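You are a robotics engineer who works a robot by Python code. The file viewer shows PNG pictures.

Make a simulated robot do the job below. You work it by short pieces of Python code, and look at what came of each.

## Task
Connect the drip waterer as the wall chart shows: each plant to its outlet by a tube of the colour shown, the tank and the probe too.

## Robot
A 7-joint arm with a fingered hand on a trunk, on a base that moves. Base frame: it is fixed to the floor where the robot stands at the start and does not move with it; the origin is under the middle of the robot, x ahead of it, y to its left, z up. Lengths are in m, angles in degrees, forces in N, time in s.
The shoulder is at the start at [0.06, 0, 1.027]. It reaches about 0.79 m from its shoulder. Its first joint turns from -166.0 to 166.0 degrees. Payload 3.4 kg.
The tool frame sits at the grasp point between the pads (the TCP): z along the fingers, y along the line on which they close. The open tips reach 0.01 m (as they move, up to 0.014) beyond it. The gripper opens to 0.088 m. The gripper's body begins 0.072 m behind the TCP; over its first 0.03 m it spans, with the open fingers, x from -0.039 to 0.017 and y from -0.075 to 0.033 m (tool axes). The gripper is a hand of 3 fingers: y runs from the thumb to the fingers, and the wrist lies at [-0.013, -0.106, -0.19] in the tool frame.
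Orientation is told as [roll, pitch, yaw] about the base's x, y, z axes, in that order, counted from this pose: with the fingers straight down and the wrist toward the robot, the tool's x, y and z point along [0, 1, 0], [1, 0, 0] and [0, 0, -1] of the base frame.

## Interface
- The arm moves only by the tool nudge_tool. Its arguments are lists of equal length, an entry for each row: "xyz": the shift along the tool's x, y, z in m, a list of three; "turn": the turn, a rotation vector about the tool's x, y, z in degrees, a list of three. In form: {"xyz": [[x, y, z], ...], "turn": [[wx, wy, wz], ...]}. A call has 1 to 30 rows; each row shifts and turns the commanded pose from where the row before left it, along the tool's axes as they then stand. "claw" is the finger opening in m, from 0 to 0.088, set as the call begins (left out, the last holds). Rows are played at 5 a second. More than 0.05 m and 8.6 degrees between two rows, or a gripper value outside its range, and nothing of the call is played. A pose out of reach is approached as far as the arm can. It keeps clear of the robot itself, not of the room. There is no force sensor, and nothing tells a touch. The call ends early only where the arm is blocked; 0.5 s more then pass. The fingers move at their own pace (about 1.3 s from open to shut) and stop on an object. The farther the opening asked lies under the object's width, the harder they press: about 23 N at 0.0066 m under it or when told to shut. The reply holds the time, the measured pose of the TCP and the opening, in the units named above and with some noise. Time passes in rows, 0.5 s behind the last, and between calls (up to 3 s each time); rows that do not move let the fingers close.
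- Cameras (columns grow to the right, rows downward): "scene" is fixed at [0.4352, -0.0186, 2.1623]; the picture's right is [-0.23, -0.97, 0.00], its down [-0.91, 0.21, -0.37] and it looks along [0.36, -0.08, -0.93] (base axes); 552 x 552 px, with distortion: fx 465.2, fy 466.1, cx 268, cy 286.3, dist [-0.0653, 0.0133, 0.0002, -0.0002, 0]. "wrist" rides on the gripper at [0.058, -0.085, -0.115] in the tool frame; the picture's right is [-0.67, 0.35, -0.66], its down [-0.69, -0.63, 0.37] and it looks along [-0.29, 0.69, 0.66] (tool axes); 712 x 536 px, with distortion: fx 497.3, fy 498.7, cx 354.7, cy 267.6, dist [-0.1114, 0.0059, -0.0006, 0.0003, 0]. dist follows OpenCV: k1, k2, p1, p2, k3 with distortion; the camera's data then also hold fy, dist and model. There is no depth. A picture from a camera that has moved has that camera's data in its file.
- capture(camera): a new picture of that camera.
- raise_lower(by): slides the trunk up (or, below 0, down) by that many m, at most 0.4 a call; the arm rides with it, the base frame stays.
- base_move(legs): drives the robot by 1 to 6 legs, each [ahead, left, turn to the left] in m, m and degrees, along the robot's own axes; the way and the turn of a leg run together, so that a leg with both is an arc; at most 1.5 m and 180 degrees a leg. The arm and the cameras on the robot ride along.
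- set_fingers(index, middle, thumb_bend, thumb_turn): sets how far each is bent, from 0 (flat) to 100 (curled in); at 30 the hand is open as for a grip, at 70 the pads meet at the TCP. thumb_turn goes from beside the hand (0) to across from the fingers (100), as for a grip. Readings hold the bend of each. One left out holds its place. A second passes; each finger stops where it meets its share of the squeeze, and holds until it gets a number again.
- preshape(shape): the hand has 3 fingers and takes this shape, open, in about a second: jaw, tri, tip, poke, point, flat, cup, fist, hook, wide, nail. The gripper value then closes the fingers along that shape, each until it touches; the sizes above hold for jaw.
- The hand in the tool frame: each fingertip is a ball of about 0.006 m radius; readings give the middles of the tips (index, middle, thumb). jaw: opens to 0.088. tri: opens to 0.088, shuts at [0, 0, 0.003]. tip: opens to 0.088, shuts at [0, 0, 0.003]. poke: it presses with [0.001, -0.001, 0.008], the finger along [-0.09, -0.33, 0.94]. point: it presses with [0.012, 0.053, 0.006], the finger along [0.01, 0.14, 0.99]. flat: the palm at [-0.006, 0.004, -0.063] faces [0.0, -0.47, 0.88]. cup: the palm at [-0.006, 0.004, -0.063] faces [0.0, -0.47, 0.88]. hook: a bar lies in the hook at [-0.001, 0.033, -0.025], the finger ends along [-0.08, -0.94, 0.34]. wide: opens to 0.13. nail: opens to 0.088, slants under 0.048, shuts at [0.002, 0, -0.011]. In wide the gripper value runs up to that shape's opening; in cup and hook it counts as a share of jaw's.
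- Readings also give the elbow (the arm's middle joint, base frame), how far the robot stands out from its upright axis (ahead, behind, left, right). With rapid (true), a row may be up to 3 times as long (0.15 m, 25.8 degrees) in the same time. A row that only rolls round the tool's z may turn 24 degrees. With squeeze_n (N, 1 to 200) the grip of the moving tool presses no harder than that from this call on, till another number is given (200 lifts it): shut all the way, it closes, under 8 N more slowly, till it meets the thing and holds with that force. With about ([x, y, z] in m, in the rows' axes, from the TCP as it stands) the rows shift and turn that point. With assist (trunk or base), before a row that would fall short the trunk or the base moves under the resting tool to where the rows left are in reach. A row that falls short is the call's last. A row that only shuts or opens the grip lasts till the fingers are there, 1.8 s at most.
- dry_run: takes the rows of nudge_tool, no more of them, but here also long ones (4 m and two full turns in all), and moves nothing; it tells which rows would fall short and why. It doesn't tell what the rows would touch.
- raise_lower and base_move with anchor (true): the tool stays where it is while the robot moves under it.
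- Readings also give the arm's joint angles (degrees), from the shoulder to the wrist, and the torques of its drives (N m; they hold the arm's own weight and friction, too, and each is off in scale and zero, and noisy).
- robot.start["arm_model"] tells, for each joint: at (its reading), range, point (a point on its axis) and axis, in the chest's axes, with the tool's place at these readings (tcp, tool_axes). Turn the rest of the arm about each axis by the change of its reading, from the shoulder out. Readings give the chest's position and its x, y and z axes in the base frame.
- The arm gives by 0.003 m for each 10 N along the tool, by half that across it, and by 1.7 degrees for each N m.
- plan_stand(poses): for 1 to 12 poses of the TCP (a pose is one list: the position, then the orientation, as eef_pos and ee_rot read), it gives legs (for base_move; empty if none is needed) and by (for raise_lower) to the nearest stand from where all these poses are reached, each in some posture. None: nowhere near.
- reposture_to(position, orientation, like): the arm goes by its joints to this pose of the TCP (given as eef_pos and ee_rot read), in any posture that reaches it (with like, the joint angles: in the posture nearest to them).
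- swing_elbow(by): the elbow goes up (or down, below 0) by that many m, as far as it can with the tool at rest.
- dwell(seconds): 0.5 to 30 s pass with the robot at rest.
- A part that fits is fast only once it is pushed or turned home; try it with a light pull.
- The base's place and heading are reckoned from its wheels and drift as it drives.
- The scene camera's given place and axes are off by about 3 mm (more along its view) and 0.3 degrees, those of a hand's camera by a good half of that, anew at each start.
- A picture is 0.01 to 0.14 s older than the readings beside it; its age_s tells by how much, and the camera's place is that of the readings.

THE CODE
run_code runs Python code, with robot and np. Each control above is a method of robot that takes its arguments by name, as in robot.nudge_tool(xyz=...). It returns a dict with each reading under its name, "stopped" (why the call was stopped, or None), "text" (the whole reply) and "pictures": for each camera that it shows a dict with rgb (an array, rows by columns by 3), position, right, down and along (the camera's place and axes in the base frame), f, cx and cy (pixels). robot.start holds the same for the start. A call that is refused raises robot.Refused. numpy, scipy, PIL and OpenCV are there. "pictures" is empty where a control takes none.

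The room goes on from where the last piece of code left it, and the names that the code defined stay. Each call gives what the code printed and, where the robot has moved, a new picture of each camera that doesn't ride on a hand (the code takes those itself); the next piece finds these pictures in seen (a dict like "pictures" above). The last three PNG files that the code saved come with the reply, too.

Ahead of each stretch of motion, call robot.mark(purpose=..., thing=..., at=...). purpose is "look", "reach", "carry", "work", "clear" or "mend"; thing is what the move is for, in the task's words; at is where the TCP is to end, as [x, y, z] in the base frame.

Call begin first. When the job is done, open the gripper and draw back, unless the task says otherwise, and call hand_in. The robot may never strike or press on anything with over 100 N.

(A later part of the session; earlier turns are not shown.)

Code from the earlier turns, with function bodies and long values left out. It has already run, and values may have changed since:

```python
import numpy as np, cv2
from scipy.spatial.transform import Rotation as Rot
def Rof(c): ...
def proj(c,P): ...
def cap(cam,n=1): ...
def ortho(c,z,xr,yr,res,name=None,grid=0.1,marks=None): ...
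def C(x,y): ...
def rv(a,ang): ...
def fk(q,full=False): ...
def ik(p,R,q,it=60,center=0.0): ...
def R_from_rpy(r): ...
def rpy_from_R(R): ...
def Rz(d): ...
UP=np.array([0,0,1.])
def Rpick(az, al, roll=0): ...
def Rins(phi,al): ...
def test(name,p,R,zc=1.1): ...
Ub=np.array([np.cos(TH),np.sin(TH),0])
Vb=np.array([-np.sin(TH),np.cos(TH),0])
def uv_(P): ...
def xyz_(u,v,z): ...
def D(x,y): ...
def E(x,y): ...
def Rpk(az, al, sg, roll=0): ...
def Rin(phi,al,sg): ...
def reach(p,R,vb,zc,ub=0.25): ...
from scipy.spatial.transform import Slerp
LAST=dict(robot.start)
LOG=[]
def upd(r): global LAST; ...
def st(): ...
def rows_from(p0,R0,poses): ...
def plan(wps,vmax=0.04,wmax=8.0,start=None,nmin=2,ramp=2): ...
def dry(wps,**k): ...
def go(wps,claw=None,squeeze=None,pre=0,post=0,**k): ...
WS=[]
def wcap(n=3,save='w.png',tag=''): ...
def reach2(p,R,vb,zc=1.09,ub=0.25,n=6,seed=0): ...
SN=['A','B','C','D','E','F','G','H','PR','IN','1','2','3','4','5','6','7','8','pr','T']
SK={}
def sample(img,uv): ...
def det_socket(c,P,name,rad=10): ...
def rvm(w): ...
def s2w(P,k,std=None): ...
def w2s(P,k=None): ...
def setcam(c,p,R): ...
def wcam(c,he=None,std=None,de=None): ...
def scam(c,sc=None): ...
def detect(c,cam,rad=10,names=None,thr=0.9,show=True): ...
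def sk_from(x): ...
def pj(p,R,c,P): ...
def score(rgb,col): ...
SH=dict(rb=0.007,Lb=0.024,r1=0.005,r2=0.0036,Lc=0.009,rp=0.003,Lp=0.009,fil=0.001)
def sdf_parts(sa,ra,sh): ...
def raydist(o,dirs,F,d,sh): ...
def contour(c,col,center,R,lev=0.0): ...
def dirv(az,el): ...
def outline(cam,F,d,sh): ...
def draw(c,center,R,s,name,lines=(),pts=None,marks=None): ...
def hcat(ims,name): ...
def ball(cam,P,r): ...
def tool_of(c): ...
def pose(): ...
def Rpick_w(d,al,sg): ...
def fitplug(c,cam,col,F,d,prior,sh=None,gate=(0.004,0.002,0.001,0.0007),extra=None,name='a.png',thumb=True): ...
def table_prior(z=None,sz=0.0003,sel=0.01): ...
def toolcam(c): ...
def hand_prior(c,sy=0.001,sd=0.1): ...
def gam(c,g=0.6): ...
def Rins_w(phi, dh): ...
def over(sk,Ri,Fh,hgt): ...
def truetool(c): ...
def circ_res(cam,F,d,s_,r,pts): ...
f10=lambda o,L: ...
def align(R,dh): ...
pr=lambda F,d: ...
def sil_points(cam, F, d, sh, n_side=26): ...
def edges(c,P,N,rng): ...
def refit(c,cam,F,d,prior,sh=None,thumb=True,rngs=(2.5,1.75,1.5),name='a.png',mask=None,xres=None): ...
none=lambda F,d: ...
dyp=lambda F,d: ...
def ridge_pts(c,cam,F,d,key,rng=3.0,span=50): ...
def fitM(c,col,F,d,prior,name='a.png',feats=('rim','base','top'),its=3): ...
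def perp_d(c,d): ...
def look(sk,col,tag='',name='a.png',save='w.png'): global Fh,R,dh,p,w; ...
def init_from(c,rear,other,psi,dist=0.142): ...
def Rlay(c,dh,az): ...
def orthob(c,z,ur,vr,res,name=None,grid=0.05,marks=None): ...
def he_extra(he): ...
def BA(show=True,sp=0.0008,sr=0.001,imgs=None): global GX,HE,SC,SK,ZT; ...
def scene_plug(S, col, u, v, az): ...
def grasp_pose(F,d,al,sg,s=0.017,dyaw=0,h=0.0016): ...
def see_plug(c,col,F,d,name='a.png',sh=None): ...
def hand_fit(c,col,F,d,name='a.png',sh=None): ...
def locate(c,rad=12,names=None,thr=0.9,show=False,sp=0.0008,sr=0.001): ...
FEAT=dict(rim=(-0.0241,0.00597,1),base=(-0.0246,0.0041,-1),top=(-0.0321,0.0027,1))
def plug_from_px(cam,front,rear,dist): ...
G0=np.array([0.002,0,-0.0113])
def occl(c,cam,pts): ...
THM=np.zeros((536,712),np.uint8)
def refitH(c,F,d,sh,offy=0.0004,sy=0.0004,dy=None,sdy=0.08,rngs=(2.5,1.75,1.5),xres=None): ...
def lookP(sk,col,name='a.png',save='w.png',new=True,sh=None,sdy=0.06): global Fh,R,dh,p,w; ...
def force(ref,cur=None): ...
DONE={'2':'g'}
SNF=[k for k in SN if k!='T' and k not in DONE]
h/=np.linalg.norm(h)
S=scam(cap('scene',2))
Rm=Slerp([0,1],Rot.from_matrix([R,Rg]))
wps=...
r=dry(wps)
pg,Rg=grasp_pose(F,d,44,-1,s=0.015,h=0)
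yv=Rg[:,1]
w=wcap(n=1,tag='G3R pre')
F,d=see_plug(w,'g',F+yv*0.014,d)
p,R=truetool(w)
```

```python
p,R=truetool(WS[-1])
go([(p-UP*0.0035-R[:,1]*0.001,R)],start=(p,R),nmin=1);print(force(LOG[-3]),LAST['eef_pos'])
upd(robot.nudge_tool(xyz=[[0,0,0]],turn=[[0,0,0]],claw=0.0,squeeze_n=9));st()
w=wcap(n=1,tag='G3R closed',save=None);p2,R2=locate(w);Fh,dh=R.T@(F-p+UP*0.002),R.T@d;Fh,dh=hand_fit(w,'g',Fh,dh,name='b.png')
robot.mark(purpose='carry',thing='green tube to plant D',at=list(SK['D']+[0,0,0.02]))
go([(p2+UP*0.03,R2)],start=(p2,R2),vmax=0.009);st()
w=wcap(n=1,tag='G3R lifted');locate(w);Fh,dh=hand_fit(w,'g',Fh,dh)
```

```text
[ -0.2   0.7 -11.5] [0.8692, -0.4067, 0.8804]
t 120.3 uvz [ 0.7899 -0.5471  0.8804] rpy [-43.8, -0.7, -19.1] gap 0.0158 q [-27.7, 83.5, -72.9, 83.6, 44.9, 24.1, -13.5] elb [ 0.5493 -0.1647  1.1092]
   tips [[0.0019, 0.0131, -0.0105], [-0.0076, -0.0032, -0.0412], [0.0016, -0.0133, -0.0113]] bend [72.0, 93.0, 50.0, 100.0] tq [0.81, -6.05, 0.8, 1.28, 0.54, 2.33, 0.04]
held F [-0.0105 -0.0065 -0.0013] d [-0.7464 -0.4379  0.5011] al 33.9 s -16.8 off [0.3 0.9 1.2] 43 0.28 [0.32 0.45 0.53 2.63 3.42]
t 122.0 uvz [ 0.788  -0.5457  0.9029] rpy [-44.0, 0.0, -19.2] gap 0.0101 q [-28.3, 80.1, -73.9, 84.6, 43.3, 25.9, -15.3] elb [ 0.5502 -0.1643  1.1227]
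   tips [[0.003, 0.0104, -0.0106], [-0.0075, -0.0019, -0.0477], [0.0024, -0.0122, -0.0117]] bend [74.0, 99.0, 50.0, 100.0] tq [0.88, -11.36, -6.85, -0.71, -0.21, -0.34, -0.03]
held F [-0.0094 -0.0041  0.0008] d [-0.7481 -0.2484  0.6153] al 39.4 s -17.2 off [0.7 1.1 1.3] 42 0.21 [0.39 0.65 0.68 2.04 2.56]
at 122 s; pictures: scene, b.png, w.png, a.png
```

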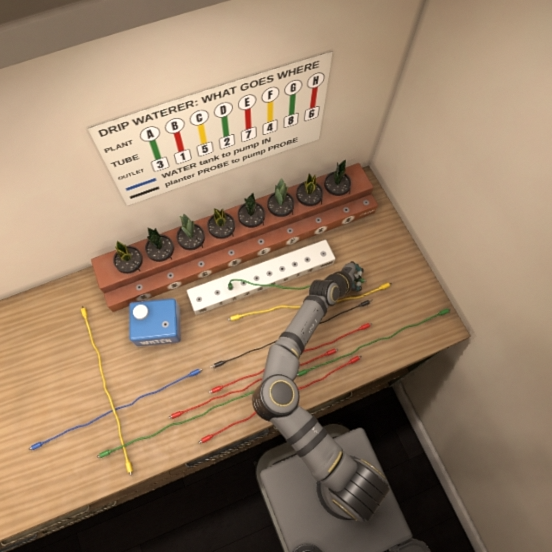

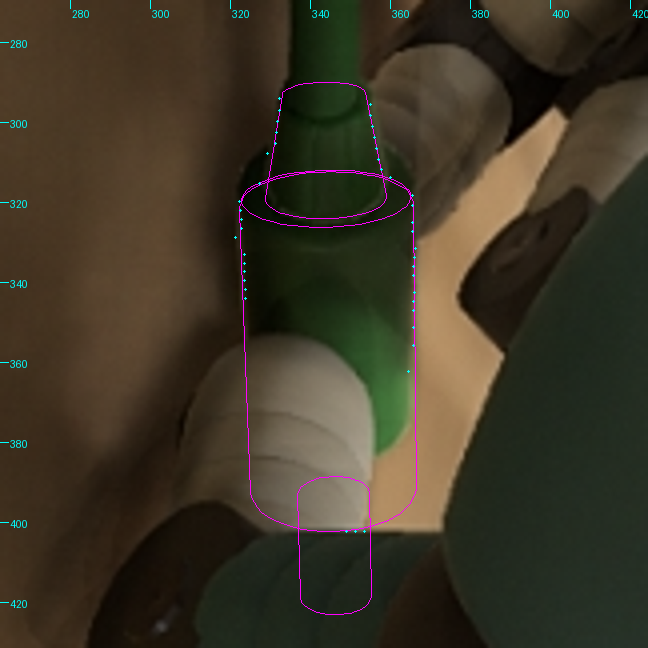

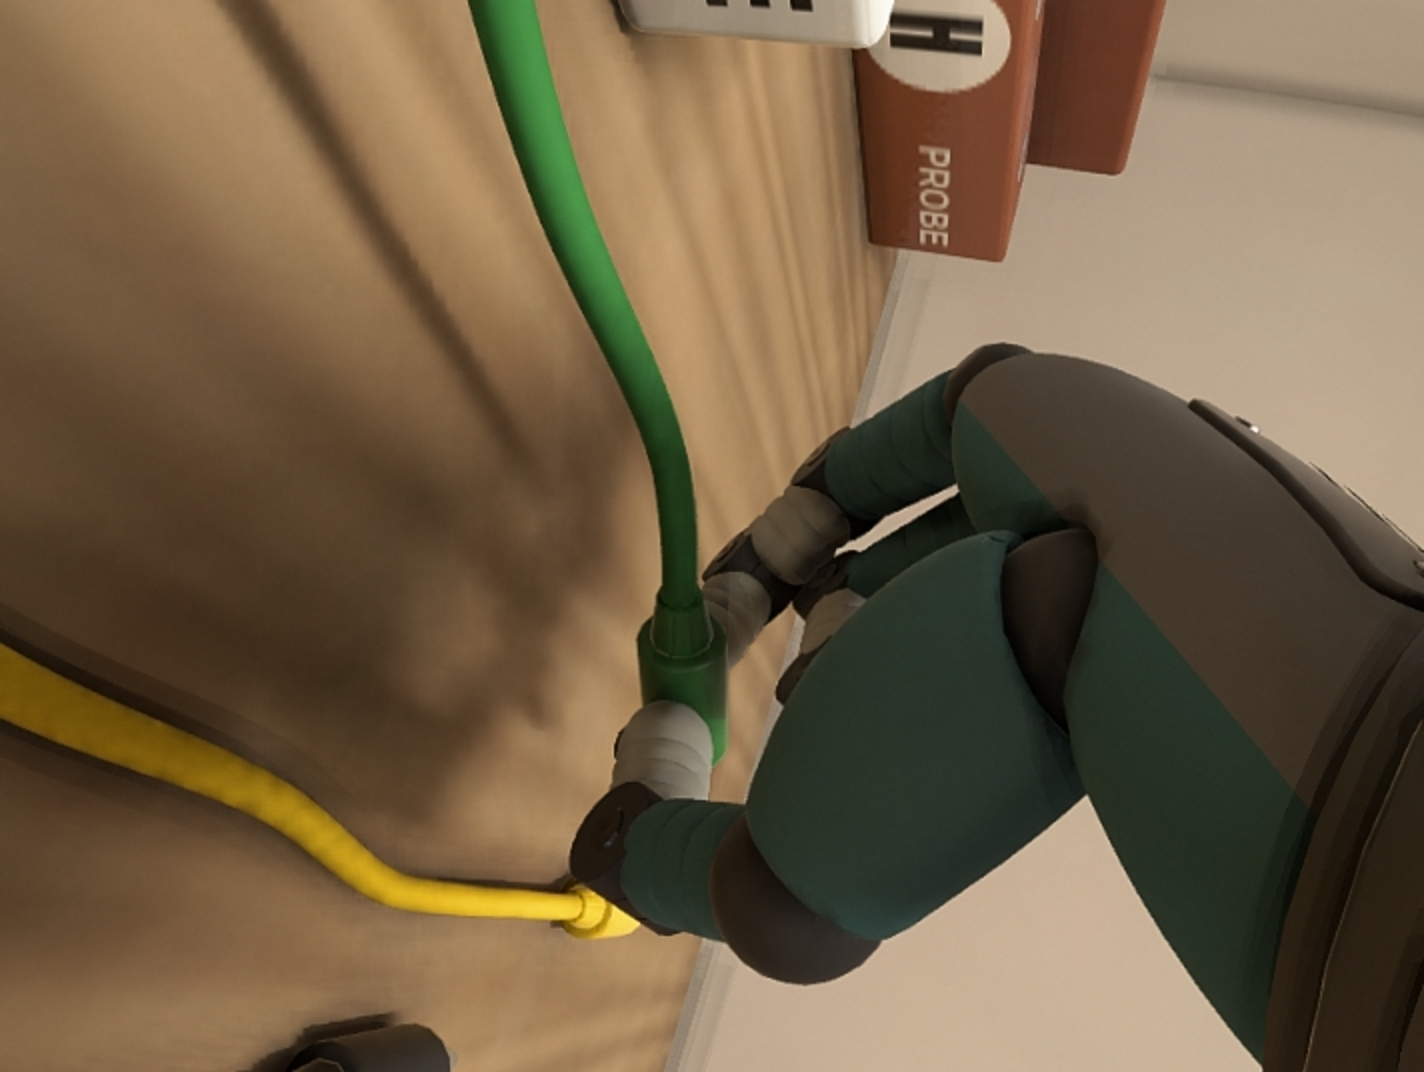

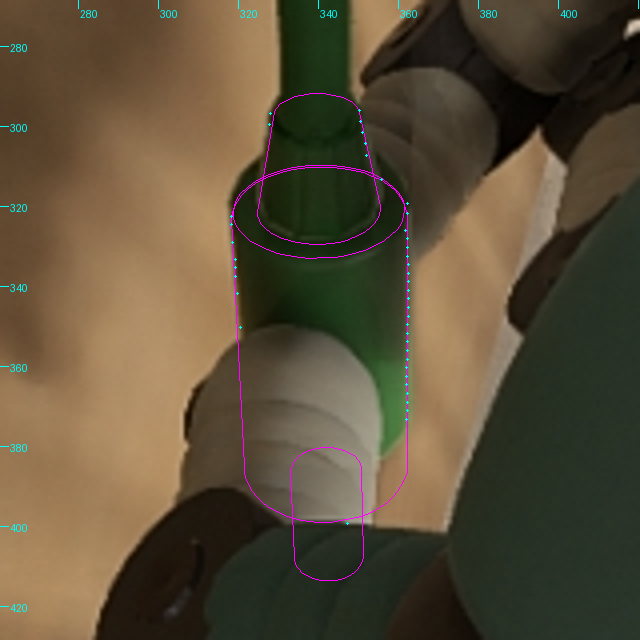

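```python
import time
def occl_mask(c):
    cam=toolcam(c);t=c['tips'][2];m=THM.copy()
    if t[2]<-0.005: segs=[(t+[0,0.0012,0.0003],0.0069),(t+[0,-0.012,0.001],0.0072),(t+[0,-0.024,0.001],0.0075),(t+[0,-0.029,0],0.0098),(t+[0,-0.029,-0.03],0.0108)]
    else: segs=[(t+[-0.0005,0.0005,0.001],0.0074),(t+[0,-0.008,-0.012],0.0092),(t+[0,-0.016,-0.04],0.0105)]
    for (a,ra),(b,rb) in zip(segs[:-1],segs[1:]):
        for s_ in np.linspace(0,1,8):
            P=a+(b-a)*s_;r=(ra+(rb-ra)*s_)*497/np.linalg.norm(P-cam['position'])*1.03;u=proj(cam,P)
            cv2.circle(m,(int(u[0]+.5),int(u[1]+.5)),int(r+.5),1,-1)
    return m
def occl(c,cam,pts):
    if 'occ' not in c: c['occ']=occl_mask(c)
    return c['occ'][np.clip(pts[:,1]+.5,0,535).astype(int),np.clip(pts[:,0]+.5,0,711).astype(int)]>0
def region_search(c,col,F,d,sh,spread=1.0,offy=0.0004,seed=0):
    # random search that matches the plug's outline to its colour region
    tc=toolcam(c);mid=(c['tips'][0]+c['tips'][2])/2;occl(c,tc,np.zeros((1,2)))
    x0,y0,x1,y1=215,235,420,450
    sc=np.clip(score(cv2.GaussianBlur(c['rgb'][y0:y1,x0:x1].astype(np.float32),(0,0),0.6),col)*2.5,0,1)*2-1
    sc[c['occ'][y0:y1,x0:x1]>0]=0
    sc=cv2.resize(sc,None,fx=2,fy=2,interpolation=cv2.INTER_LINEAR);Rc=Rof(tc);pc=tc['position']
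    ang=np.linspace(0,2*np.pi,20,endpoint=False);ca,sa=np.cos(ang),np.sin(ang)
    sg=np.sign(d[0]);al0=np.arctan2(d[2],abs(d[0]));dy0=d[1];s0=(mid-F)@d;e0=(F+d*s0-mid)@np.array([-sg*np.sin(al0),0,np.cos(al0)])
    def un(x):
        k=np.sqrt(1-x[1]**2);dd=np.array([sg*np.cos(x[0])*k,x[1],np.sin(x[0])*k]);return mid+[0,offy,0]+x[3]*np.array([-sg*np.sin(x[0]),0,np.cos(x[0])])-dd*x[2],dd
    X0=np.array([al0,dy0,s0,e0]);SG=np.array([0.10,0.08,0.003,0.0015])*spread
    def val(x):
        FF,dd=un(x);a=np.cross(dd,[0,1.,0]);a/=np.linalg.norm(a);b=np.cross(dd,a);cs=np.outer(ca,a)+np.outer(sa,b);m=np.zeros(sc.shape,np.uint8)
        for (s1,r1,s2,r2) in ((0,sh['rb'],-sh['Lb'],sh['rb']),(-sh['Lb'],sh['r1'],-sh['Lb']-sh['Lc'],sh['r2'])):
            u=pj(pc,Rc,tc,np.r_[FF+dd*s1+cs*r1,FF+dd*s2+cs*r2]);u=((u-[x0,y0]+.5)*2-.5)*16
            cv2.fillConvexPoly(m,cv2.convexHull(u.astype(np.int32)),1,shift=4)
        return sc[m>0].sum()/4-6*(((x-X0)/SG)**2).sum()
    rng=np.random.default_rng(seed);mu=X0.copy();Cv=np.diag(SG**2)
    for it in range(9):
        xs=rng.multivariate_normal(mu,Cv,150 if it==0 else 70);xs[:,1]=np.clip(xs[:,1],-.6,.6);v=np.array([val(x) for x in xs]);el=xs[np.argsort(-v)[:14]]
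        Cv=0.6*((el-mu).T@(el-mu))/len(el)+0.4*Cv*0.5;mu=el.mean(0)
    return un(mu)
def held(c,col,F,d,sh=None,spread=1.0,sdy=0.07,rims=True,name='a.png',mark=None):
    sh=sh or SH;tc=toolcam(c);dy=d[1]
    F1,d1=region_search(c,col,F,d,sh,spread)
    F2,d2,inf=refitH(c,F1,d1,sh,dy=dy,sdy=sdy,rngs=(2.0,1.5));pts={}
    if d[0]<0 and rims:
        for it in range(2):
            pts={k:ridge_pts(c,tc,F2,d2,k,2.5 if it==0 else 1.75) for k in FEAT};pts={k:v[~occl(c,tc,v)] for k,v in pts.items() if len(v)>5}
            def xres(FF,dd):
                if not pts: return np.zeros(0)
                r=np.concatenate([circ_res(tc,FF,dd,FEAT[k][0],FEAT[k][1],pts[k])*2.4e3/0.5 for k in pts])
                return 0.45*np.sign(r)*np.sqrt(2.25*np.log1p((r/1.5)**2))
            F2,d2,inf=refitH(c,F2,d2,sh,dy=dy,sdy=sdy,rngs=(1.5,),xres=xres)
        inf['fr']={k:(len(v),round(float(np.median(circ_res(tc,F2,d2,FEAT[k][0],FEAT[k][1],v)))*1e3,2)) for k,v in pts.items() if len(v)}
    mid=(c['tips'][0]+c['tips'][2])/2;s_=(mid-F2)@d2;inf['s']=s_;inf['e']=(F2+d2*s_-mid)@np.array([-d2[2]*np.sign(d2[0]),0,abs(d2[0])])
    print('held al %.1f dy %.3f (region %.3f) s %.1f out %.1f n %d med %.2f dl %.2f'%(np.degrees(np.arctan2(d2[2],abs(d2[0]))),d2[1],d1[1],s_*1e3,inf['e']*1e3,inf['n'],inf['med'],inf['dl']),inf.get('fr',''),'thumb x %.1f'%(c['tips'][2][0]*1e3))
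    inf['im']=draw(gam(c,0.7),proj(tc,F2-d2*0.009),70,5,name,outline(tc,F2,d2,sh),np.concatenate(list(pts.values())) if pts else None,marks=mark)
    return F2,d2,inf
t0=time.time();d0=np.array([-0.72,-0.08,0.69]);d0/=np.linalg.norm(d0)
Fh,dh,inf=held(WS[-1],'g',G0+d0*0.016,d0,rims=False);print(Fh,dh,time.time()-t0)
```

```text
held al 44.1 dy -0.038 (region -0.047) s -14.2 out 1.1 n 55 med 0.17 dl -0.13  thumb x 2.4
[-0.0067 -0.0009 -0.0004] [-0.7177 -0.0378  0.6953] 1.4360628128051758
at 122 s; pictures: a.png
```

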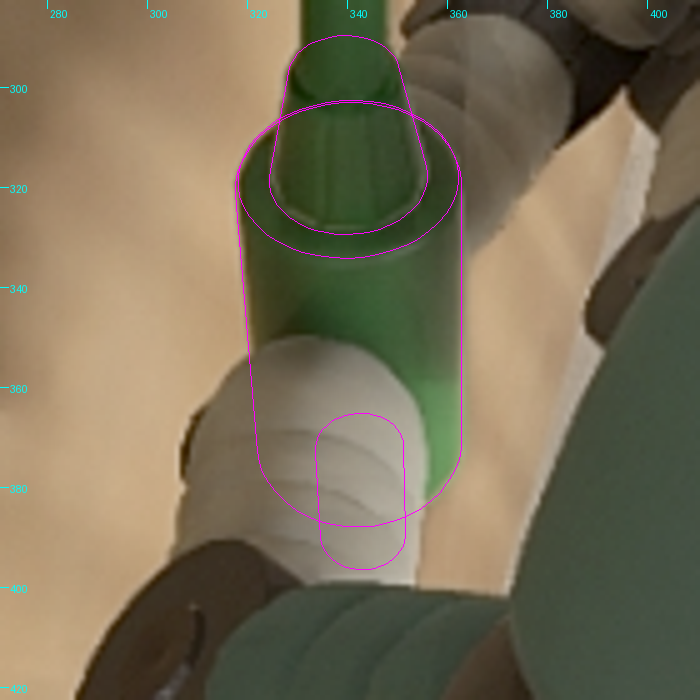

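```python
print(st())
print({k:np.round(uv_(v),4) for k,v in SK.items()})
print(SN, SNF.keys() if hasattr(SNF,'keys') else SNF)
```

```text
t 122.0 uvz [ 0.788  -0.5457  0.9029] rpy [-44.0, 0.0, -19.2] gap 0.0101 q [-28.3, 80.1, -73.9, 84.6, 43.3, 25.9, -15.3] elb [ 0.5502 -0.1643  1.1227]
   tips [[0.003, 0.0104, -0.0106], [-0.0075, -0.0019, -0.0477], [0.0024, -0.0122, -0.0117]] bend [74.0, 99.0, 50.0, 100.0] tq [0.88, -11.36, -6.85, -0.71, -0.21, -0.34, -0.03]
None
{'A': array([1.0063, 0.0587, 0.9301]), 'B': array([ 1.0068, -0.0352,  0.9301]), 'C': array([ 1.0072, -0.1291,  0.9301]), 'D': array([ 1.0076, -0.223 ,  0.9301]), 'E': array([ 1.008 , -0.317 ,  0.9301]), 'F': array([ 1.0084, -0.4109,  0.9301]), 'G': array([ 1.0089, -0.5048,  0.9301]), 'H': array([ 1.0093, -0.5987,  0.9301]), 'PR': array([ 1.0096, -0.6679,  0.9301]), '1': array([ 0.9097, -0.1424,  0.9201]), '2': array([ 0.9092, -0.1823,  0.9201]), '3': array([ 0.9086, -0.2223,  0.9201]), '4': array([ 0.908 , -0.2623,  0.9201]), '5': array([ 0.9075, -0.3023,  0.9201]), '6': array([ 0.9069, -0.3422,  0.9201]), '7': array([ 0.9064, -0.3822,  0.9201]), '8': array([ 0.9058, -0.4222,  0.9201]), 'IN': array([ 0.9105, -0.0875,  0.9201]), 'pr': array([ 0.9051, -0.4741,  0.9201]), 'T': array([0.8637, 0.0189, 0.955 ])}
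['A', 'B', 'C', 'D', 'E', 'F', 'G', 'H', 'PR', 'IN', '1', '2', '3', '4', '5', '6', '7', '8', 'pr', 'T'] ['A', 'B', 'C', 'D', 'E', 'F', 'G', 'H', 'PR', 'IN', '1', '3', '4', '5', '6', '7', '8', 'pr']
at 122 s; pictures: none, as the robot has not moved
```

```python
S=scam(cap('scene',4));orthob(S,0.89,(0.48,1.12),(-0.8,0.5),0.001,'a.png')
from PIL import Image
Image.fromarray(WS[-1]['rgb'].astype(np.uint8)).save('w.png')
```

```text
at 122 s; pictures: a.png, w.png
```

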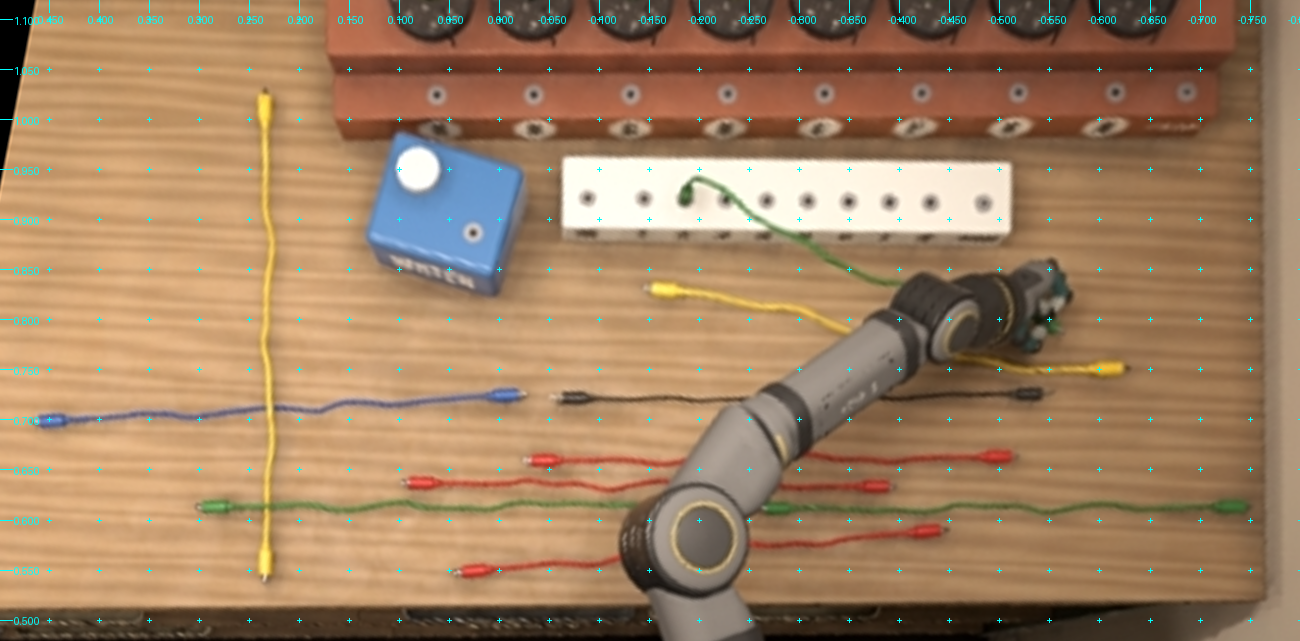

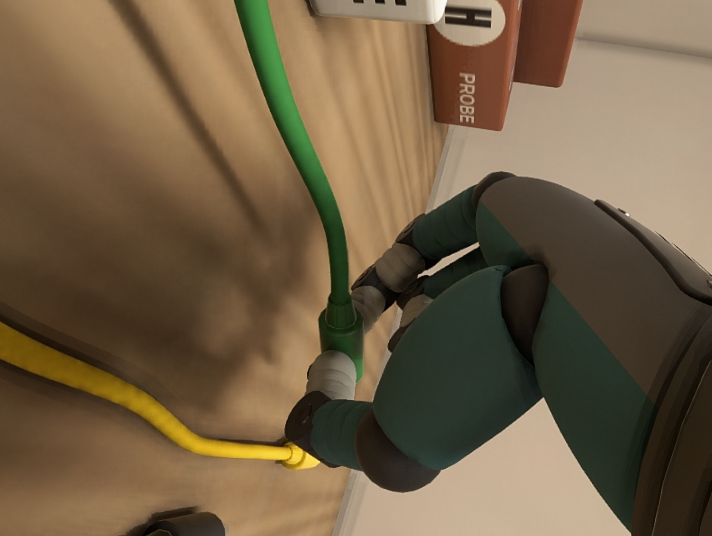

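```python
p0,R0=pose()
print(Fh,dh)
for phi in (20,30):
    Ri=Rins_w(phi,dh);pi=over('D',Ri,Fh,0.009+0.012)
    print(phi,uv_(pi),np.degrees(Rot.from_matrix(R0.T@Ri).magnitude()))
    Rm=Slerp([0,1],Rot.from_matrix([R0,Ri]))([0.3,0.75]).as_matrix()
    wps=[(xyz_(0.82,-0.50,0.965),Rm[0]),(xyz_(0.94,-0.31,0.995),Rm[1]),(pi+UP*0.015,Ri),(pi,Ri)]
    dry(wps)
print(robot.start.keys())
```

```text
[-0.0067 -0.0009 -0.0004] [-0.7177 -0.0378  0.6953]
20 [ 1.0125 -0.2219  0.9557] 95.60188531319574
15 rows: every row is in reach
fingertips at the last pose, as now bent (base frame): [[1.036, -0.057, 0.967], [1.001, -0.064, 0.984], [1.023, -0.04, 0.966]]
30 [ 1.0122 -0.221   0.9557] 92.959074510744
15 rows: every row is in reach
fingertips at the last pose, as now bent (base frame): [[1.037, -0.056, 0.967], [1.004, -0.069, 0.984], [1.021, -0.041, 0.966]]
dict_keys(['stopped', 'text', 'clock', 'eef_pos', 'ee_rot', 'finger_gap', 'shape', 'bend', 'fingertips', 'joint angles', 'joint torques', 'elbow', 'trunk travel left (down, up)', 'robot x, y, heading', 'stands out', 'chest position', 'chest axes', 'pictures', 'arm_model'])
at 122 s; pictures: scene
```

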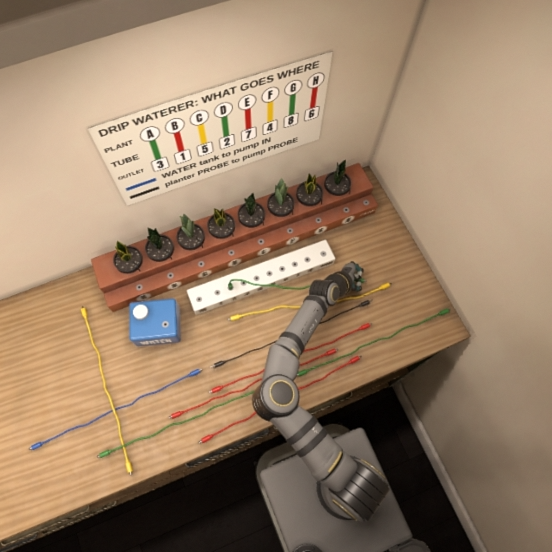

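```python
Ri=Rins_w(28,dh);pi=over('D',Ri,Fh,0.009+0.010)
robot.mark(purpose='carry',thing='green tube plug to plant D',at=list(map(float,over('D',Ri,Fh,0))))
Rm=Slerp([0,1],Rot.from_matrix([R0,Ri]))([0.3,0.8]).as_matrix()
wps=[(xyz_(0.82,-0.50,0.965),Rm[0]),(xyz_(0.945,-0.31,0.995),Rm[1]),(pi+UP*0.012,Ri),(pi,Ri)]
go(wps,squeeze=14,vmax=0.035,wmax=7,post=1);st()
w=wcap(n=1,tag='D M');p,R=locate(w,show=True)
Fh,dh,inf=held(w,'g',Fh,dh,mark=[proj(wcam(w,de=w['de']),SK['D'])])
print(Fh,dh,'tip-sock',np.round(uv_(p+R@(Fh+dh*SH['Lp'])-SK['D'])*1e3,1),'tilt',np.round(np.degrees(uv_(R@dh)[:2]),1))
```

```text
t 126.1 uvz [ 1.0129 -0.2187  0.9538] rpy [46.0, -2.2, -49.9] gap 0.0079 q [-37.1, 78.4, -69.1, 60.1, 74.5, 20.5, 52.0] elb [ 0.5321 -0.1284  1.1265]
   tips [[0.0034, 0.0098, -0.0098], [-0.0078, -0.0017, -0.0495], [0.0044, -0.0114, -0.0116]] bend [74.0, 100.0, 50.0, 100.0] tq [1.28, -13.48, -5.18, -1.84, 0.05, -0.7, -0.08]
D [13.2 13.2] 0.22 18  | E [-5.9 -4.5] 0.37 39  | F [3.8 6.8] 0.46 47  | G [ 0.4 -0.7] 0.97 91 ok | 
de [-0.01  0.14 -0.33  0.2   0.07  0.02] ['G'] res [-0.  0.]
held al 42.8 dy -0.101 (region -0.106) s -14.3 out 0.1 n 64 med 0.17 dl 0.00 {'rim': (13, -0.09), 'base': (13, -0.0), 'top': (13, 0.03)} thumb x 4.4
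[-0.0066 -0.0017 -0.0009] [-0.7301 -0.1011  0.6758] tip-sock [-1.3  2.2 11.3] tilt [-2.8  2.6]
at 126 s; pictures: scene, w.png, a.png
```

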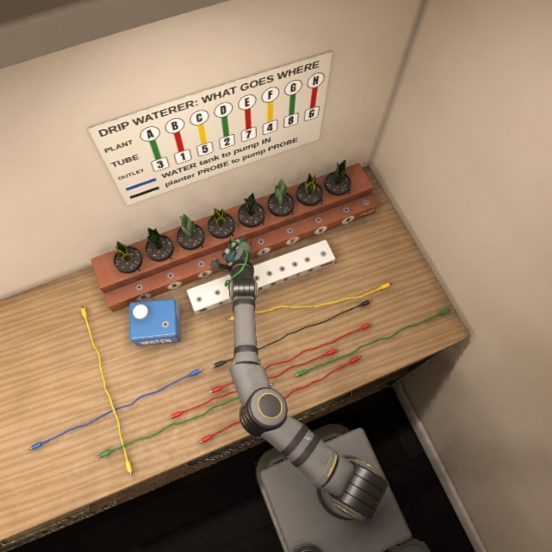

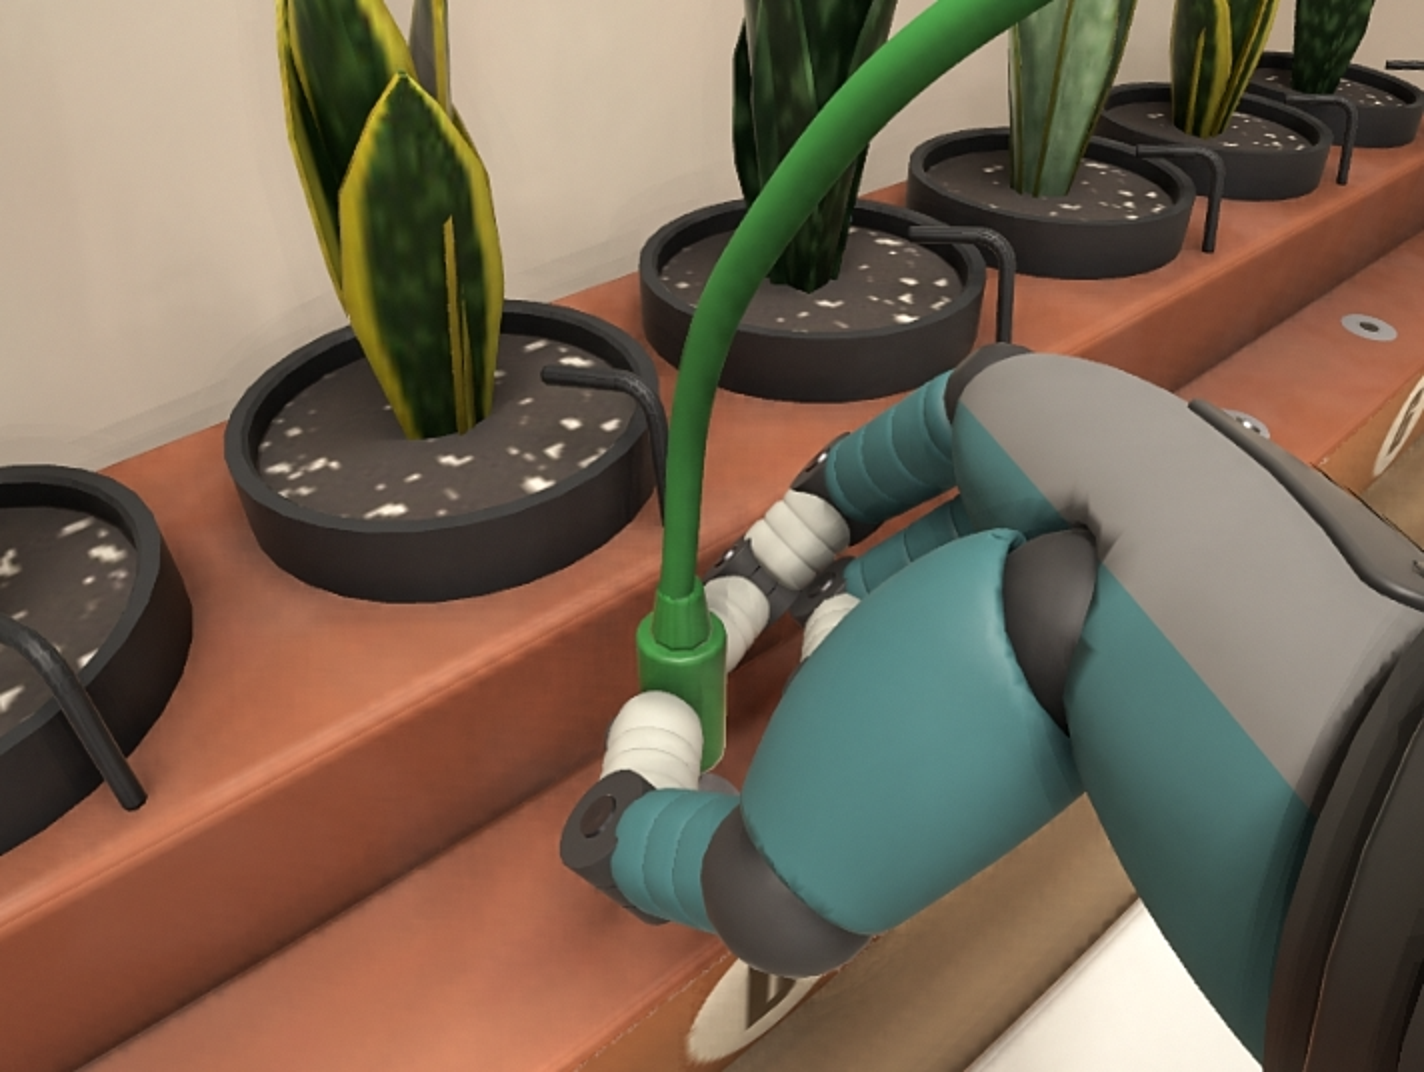

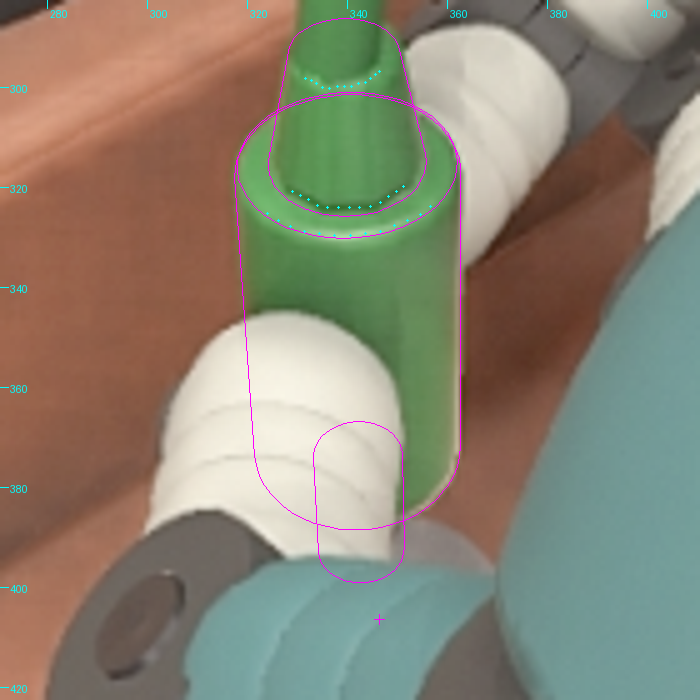

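```python
print(SH)
cam=wcam(w,de=w['de'])
def ring(P,r,n=60): a=np.linspace(0,2*np.pi,n);return P+r*(np.outer(np.cos(a),Ub)+np.outer(np.sin(a),Vb))
```

```text
{'rb': 0.00645, 'Lb': 0.0243, 'r1': 0.0045, 'r2': 0.00305, 'Lc': 0.008, 'rp': 0.0028, 'Lp': 0.009, 'fil': 0.0006}
at 126 s; pictures: none, as the robot has not moved
```

```python
ims=[]
for k in 'DFG':
    ims.append(draw(gam(w,0.7),proj(cam,SK[k]),24,10,None,[proj(cam,ring(SK[k],0.009)),proj(cam,ring(SK[k],0.0033))]))
hcat(ims,'a.png')
```

```text
at 126 s; pictures: a.png
```

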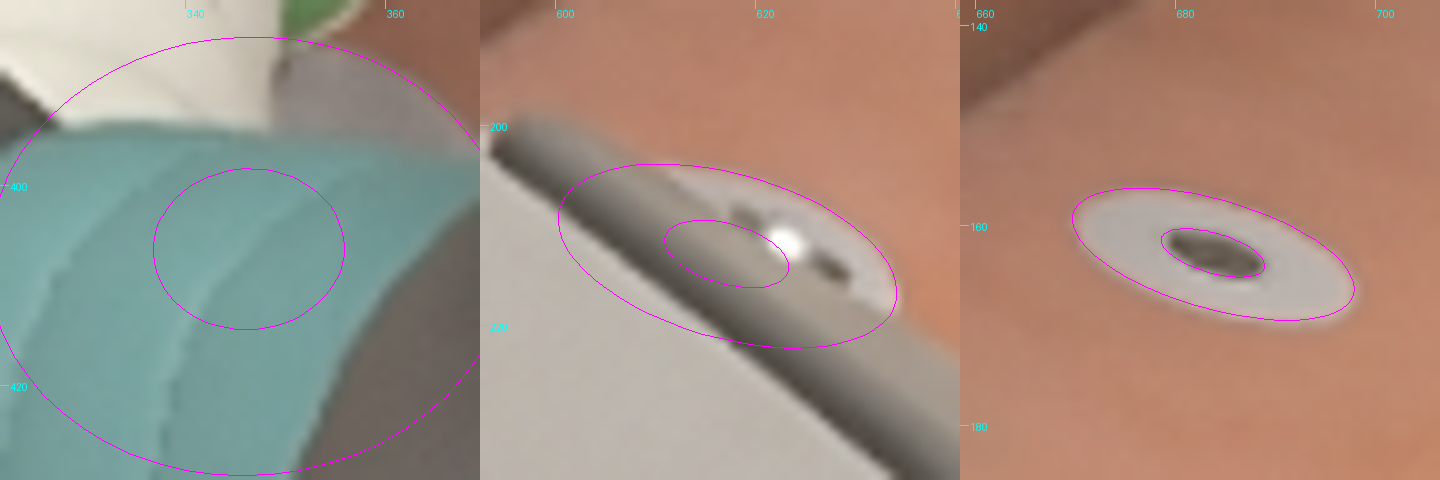

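```python
robot.mark(purpose='work',thing='green tube plug into plant D',at=list(map(float,over('D',Ri,Fh,0))))
Ri=align(R,dh);pi=over('D',Ri,Fh,0.009+0.0015)
go([(pi+UP*0.004,Ri),(pi,Ri)],start=(p,R),vmax=0.006,post=1);st()
def lookM(sk,col,name='a.png',save=None,sh=None,sdy=0.07):
    global w,p,R,Fh,dh,inf
    sh=sh or SH
    w=wcap(n=1,tag=sk+' M',save=save);p,R=locate(w)
    cam=wcam(w,de=w['de'])
    Fh,dh,inf=held(w,col,Fh,dh,sh=sh,sdy=sdy,name=None)
    tc=toolcam(w)
    draw(gam(w,0.7),proj(tc,Fh-dh*0.006),75,5,name,list(outline(tc,Fh,dh,sh))+[proj(cam,ring(SK[sk],0.009)),proj(cam,ring(SK[sk],0.0033))])
    print(list(w['obs']),'F',Fh,'d',dh,'tip-sock',np.round(uv_(p+R@(Fh+dh*sh['Lp'])-SK[sk])*1e3,1),'tilt',np.round(np.degrees(uv_(R@dh)[:2]),1),'t',LAST['clock'])
lookM('D','g');REF=dict(LAST)
```

```text
t 127.4 uvz [ 1.0133 -0.2222  0.9464] rpy [47.3, -6.0, -50.0] gap 0.0079 q [-38.1, 79.5, -67.5, 62.0, 75.8, 14.3, 49.6] elb [ 0.5297 -0.1237  1.1191]
   tips [[0.0034, 0.0098, -0.0098], [-0.0078, -0.0017, -0.0495], [0.0033, -0.0117, -0.0119]] bend [74.0, 100.0, 50.0, 100.0] tq [0.65, -13.3, -5.28, -1.7, 0.14, -0.68, -0.06]
held al 44.8 dy -0.083 (region -0.111) s -14.2 out 0.6 n 44 med 0.22 dl -0.01 {'rim': (13, -0.12), 'base': (13, -0.02), 'top': (13, -0.03)} thumb x 3.3
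['G'] F [-0.0063 -0.0016 -0.0004] d [-0.7071 -0.0825  0.7023] tip-sock [ 0.5 -1.3  1.5] tilt [2.4 0.1] t 127.4
at 127 s; pictures: scene, a.png
```

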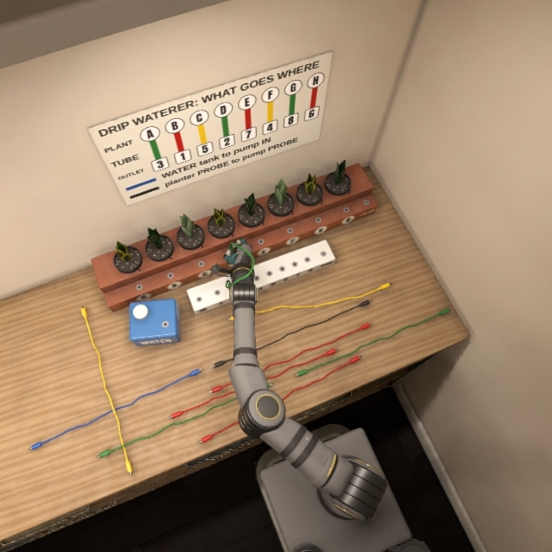

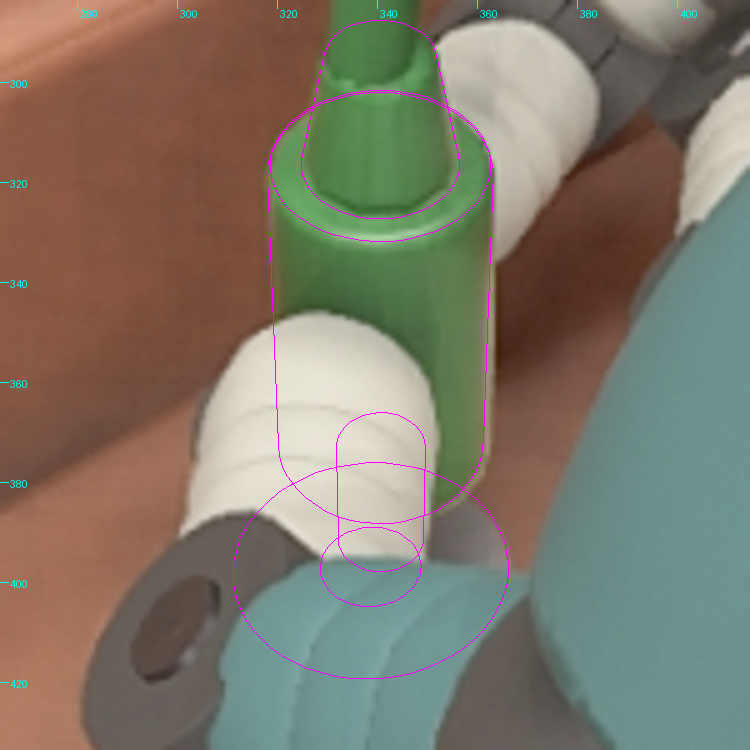

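```python
pi=p+Ub*(-0.0003)+Vb*0.0015
go([(pi-UP*0.0005,R),(pi-UP*0.006,R)],start=(p,R),vmax=0.004,post=1);st()
lookM('D','g');print(force(REF))
```

```text
t 129.0 uvz [ 1.012  -0.2205  0.9408] rpy [47.4, -6.0, -50.1] gap 0.0083 q [-38.2, 80.0, -67.2, 62.0, 75.8, 13.7, 49.8] elb [ 0.529  -0.1201  1.1174]
   tips [[0.0017, 0.0081, -0.0103], [-0.0078, -0.0017, -0.0495], [0.0033, -0.0117, -0.0119]] bend [74.0, 100.0, 50.0, 100.0] tq [1.27, -11.38, -4.23, -1.27, -0.08, 0.03, -0.13]
held al 46.6 dy -0.078 (region -0.095) s -12.7 out 0.5 n 55 med 0.16 dl -0.01 {'rim': (13, -0.16), 'base': (13, -0.06), 'top': (13, 0.13)} thumb x 3.3
['G'] F [-0.0059 -0.0023 -0.0015] d [-0.6847 -0.0785  0.7246] tip-sock [-0.6  1.3 -2. ] tilt [4.1 0.8] t 129.0
[-0.6 -0.3 -3.3]
at 129 s; pictures: scene, a.png
```

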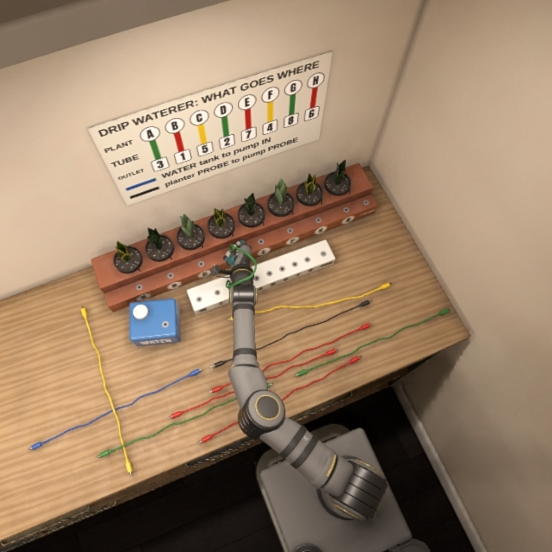

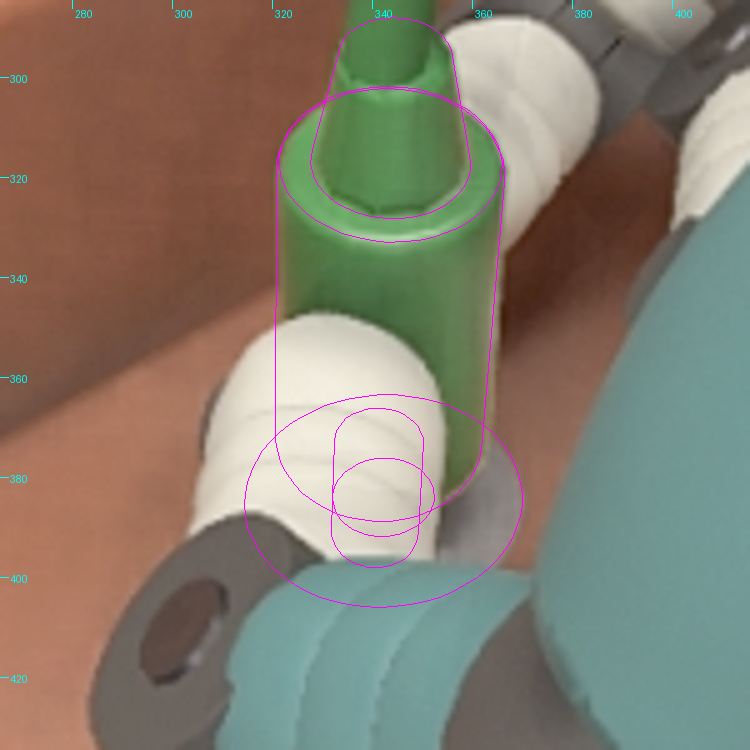

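```python
pa,Ra=p.copy(),R.copy()
go([(p-UP*0.015+Ub*0.003+Vb*0.0012,R)],start=(p,R),squeeze=15,vmax=0.008,post=0);st();print(force(REF))
lookM('D','g')
```

```text
t 130.4 uvz [ 1.0162 -0.2168  0.9277] rpy [47.5, -6.0, -50.1] gap 0.0084 q [-37.6, 82.5, -67.8, 59.9, 75.2, 13.4, 52.7] elb [ 0.5311 -0.1245  1.1083]
   tips [[0.0055, 0.008, -0.0107], [-0.0078, -0.0017, -0.0495], [0.0038, -0.0089, -0.0143]] bend [75.0, 100.0, 50.0, 100.0] tq [3.01, -6.82, -2.15, 1.62, -0.53, 1.53, -0.25]
[-4.6 -3.  -9.6]
held al 47.3 dy -0.064 (region -0.149) s -6.0 out -3.6 n 49 med 0.36 dl -0.08 {'rim': (13, -0.11), 'base': (13, 0.02), 'top': (13, 0.09)} thumb x 3.8
['F', 'G'] F [-0.0021 -0.0003 -0.0105] d [-0.6769 -0.0638  0.7333] tip-sock [-0.6  1.7 -5. ] tilt [5.2 0.4] t 130.4
at 130 s; pictures: scene, a.png
```

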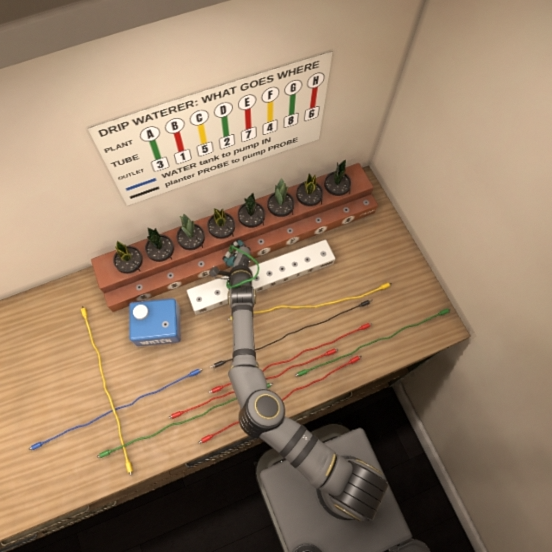

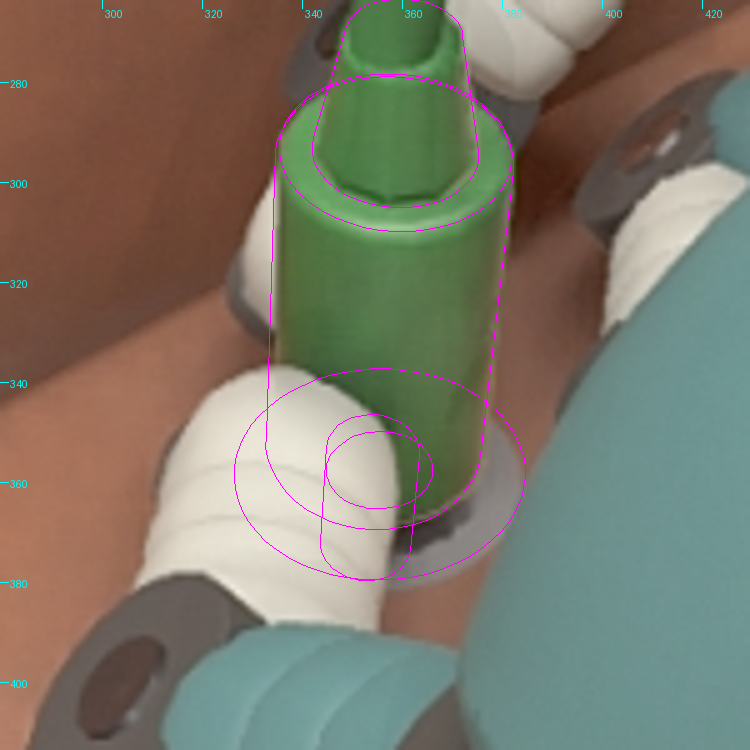

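```python
robot.mark(purpose='mend',thing='green tube plug in plant D',at=list(map(float,pa+UP*0.017)))
p0,R0=pose()
go([(p0+UP*0.016-Ub*0.003-Vb*0.0012,R0)],claw=0.017,vmax=0.008);st();print(force(REF))
w=wcap(n=1,tag='D rel');p,R=locate(w);cam=wcam(w,de=w['de'])
draw(gam(w,0.7),proj(cam,SK['D']+UP*0.025),110,4,'a.png',[proj(cam,ring(SK['D'],0.009))]+list(outline(cam,SK['D']+UP*0.006,-UP,SH)))
```

```text
t 131.9 uvz [ 1.0141 -0.2207  0.9395] rpy [47.4, -5.9, -50.1] gap 0.0173 q [-38.1, 79.9, -66.9, 61.9, 75.1, 13.6, 50.2] elb [ 0.5266 -0.1231  1.1176]
   tips [[0.0021, 0.015, -0.0113], [-0.0071, -0.0033, -0.0414], [0.0023, -0.0141, -0.0122]] bend [72.0, 95.0, 50.0, 100.0] tq [1.28, -13.75, -5.25, -1.51, 0.07, -0.7, -0.04]
[-1.  -0.6  0.6]
at 132 s; pictures: scene, w.png, a.png
```

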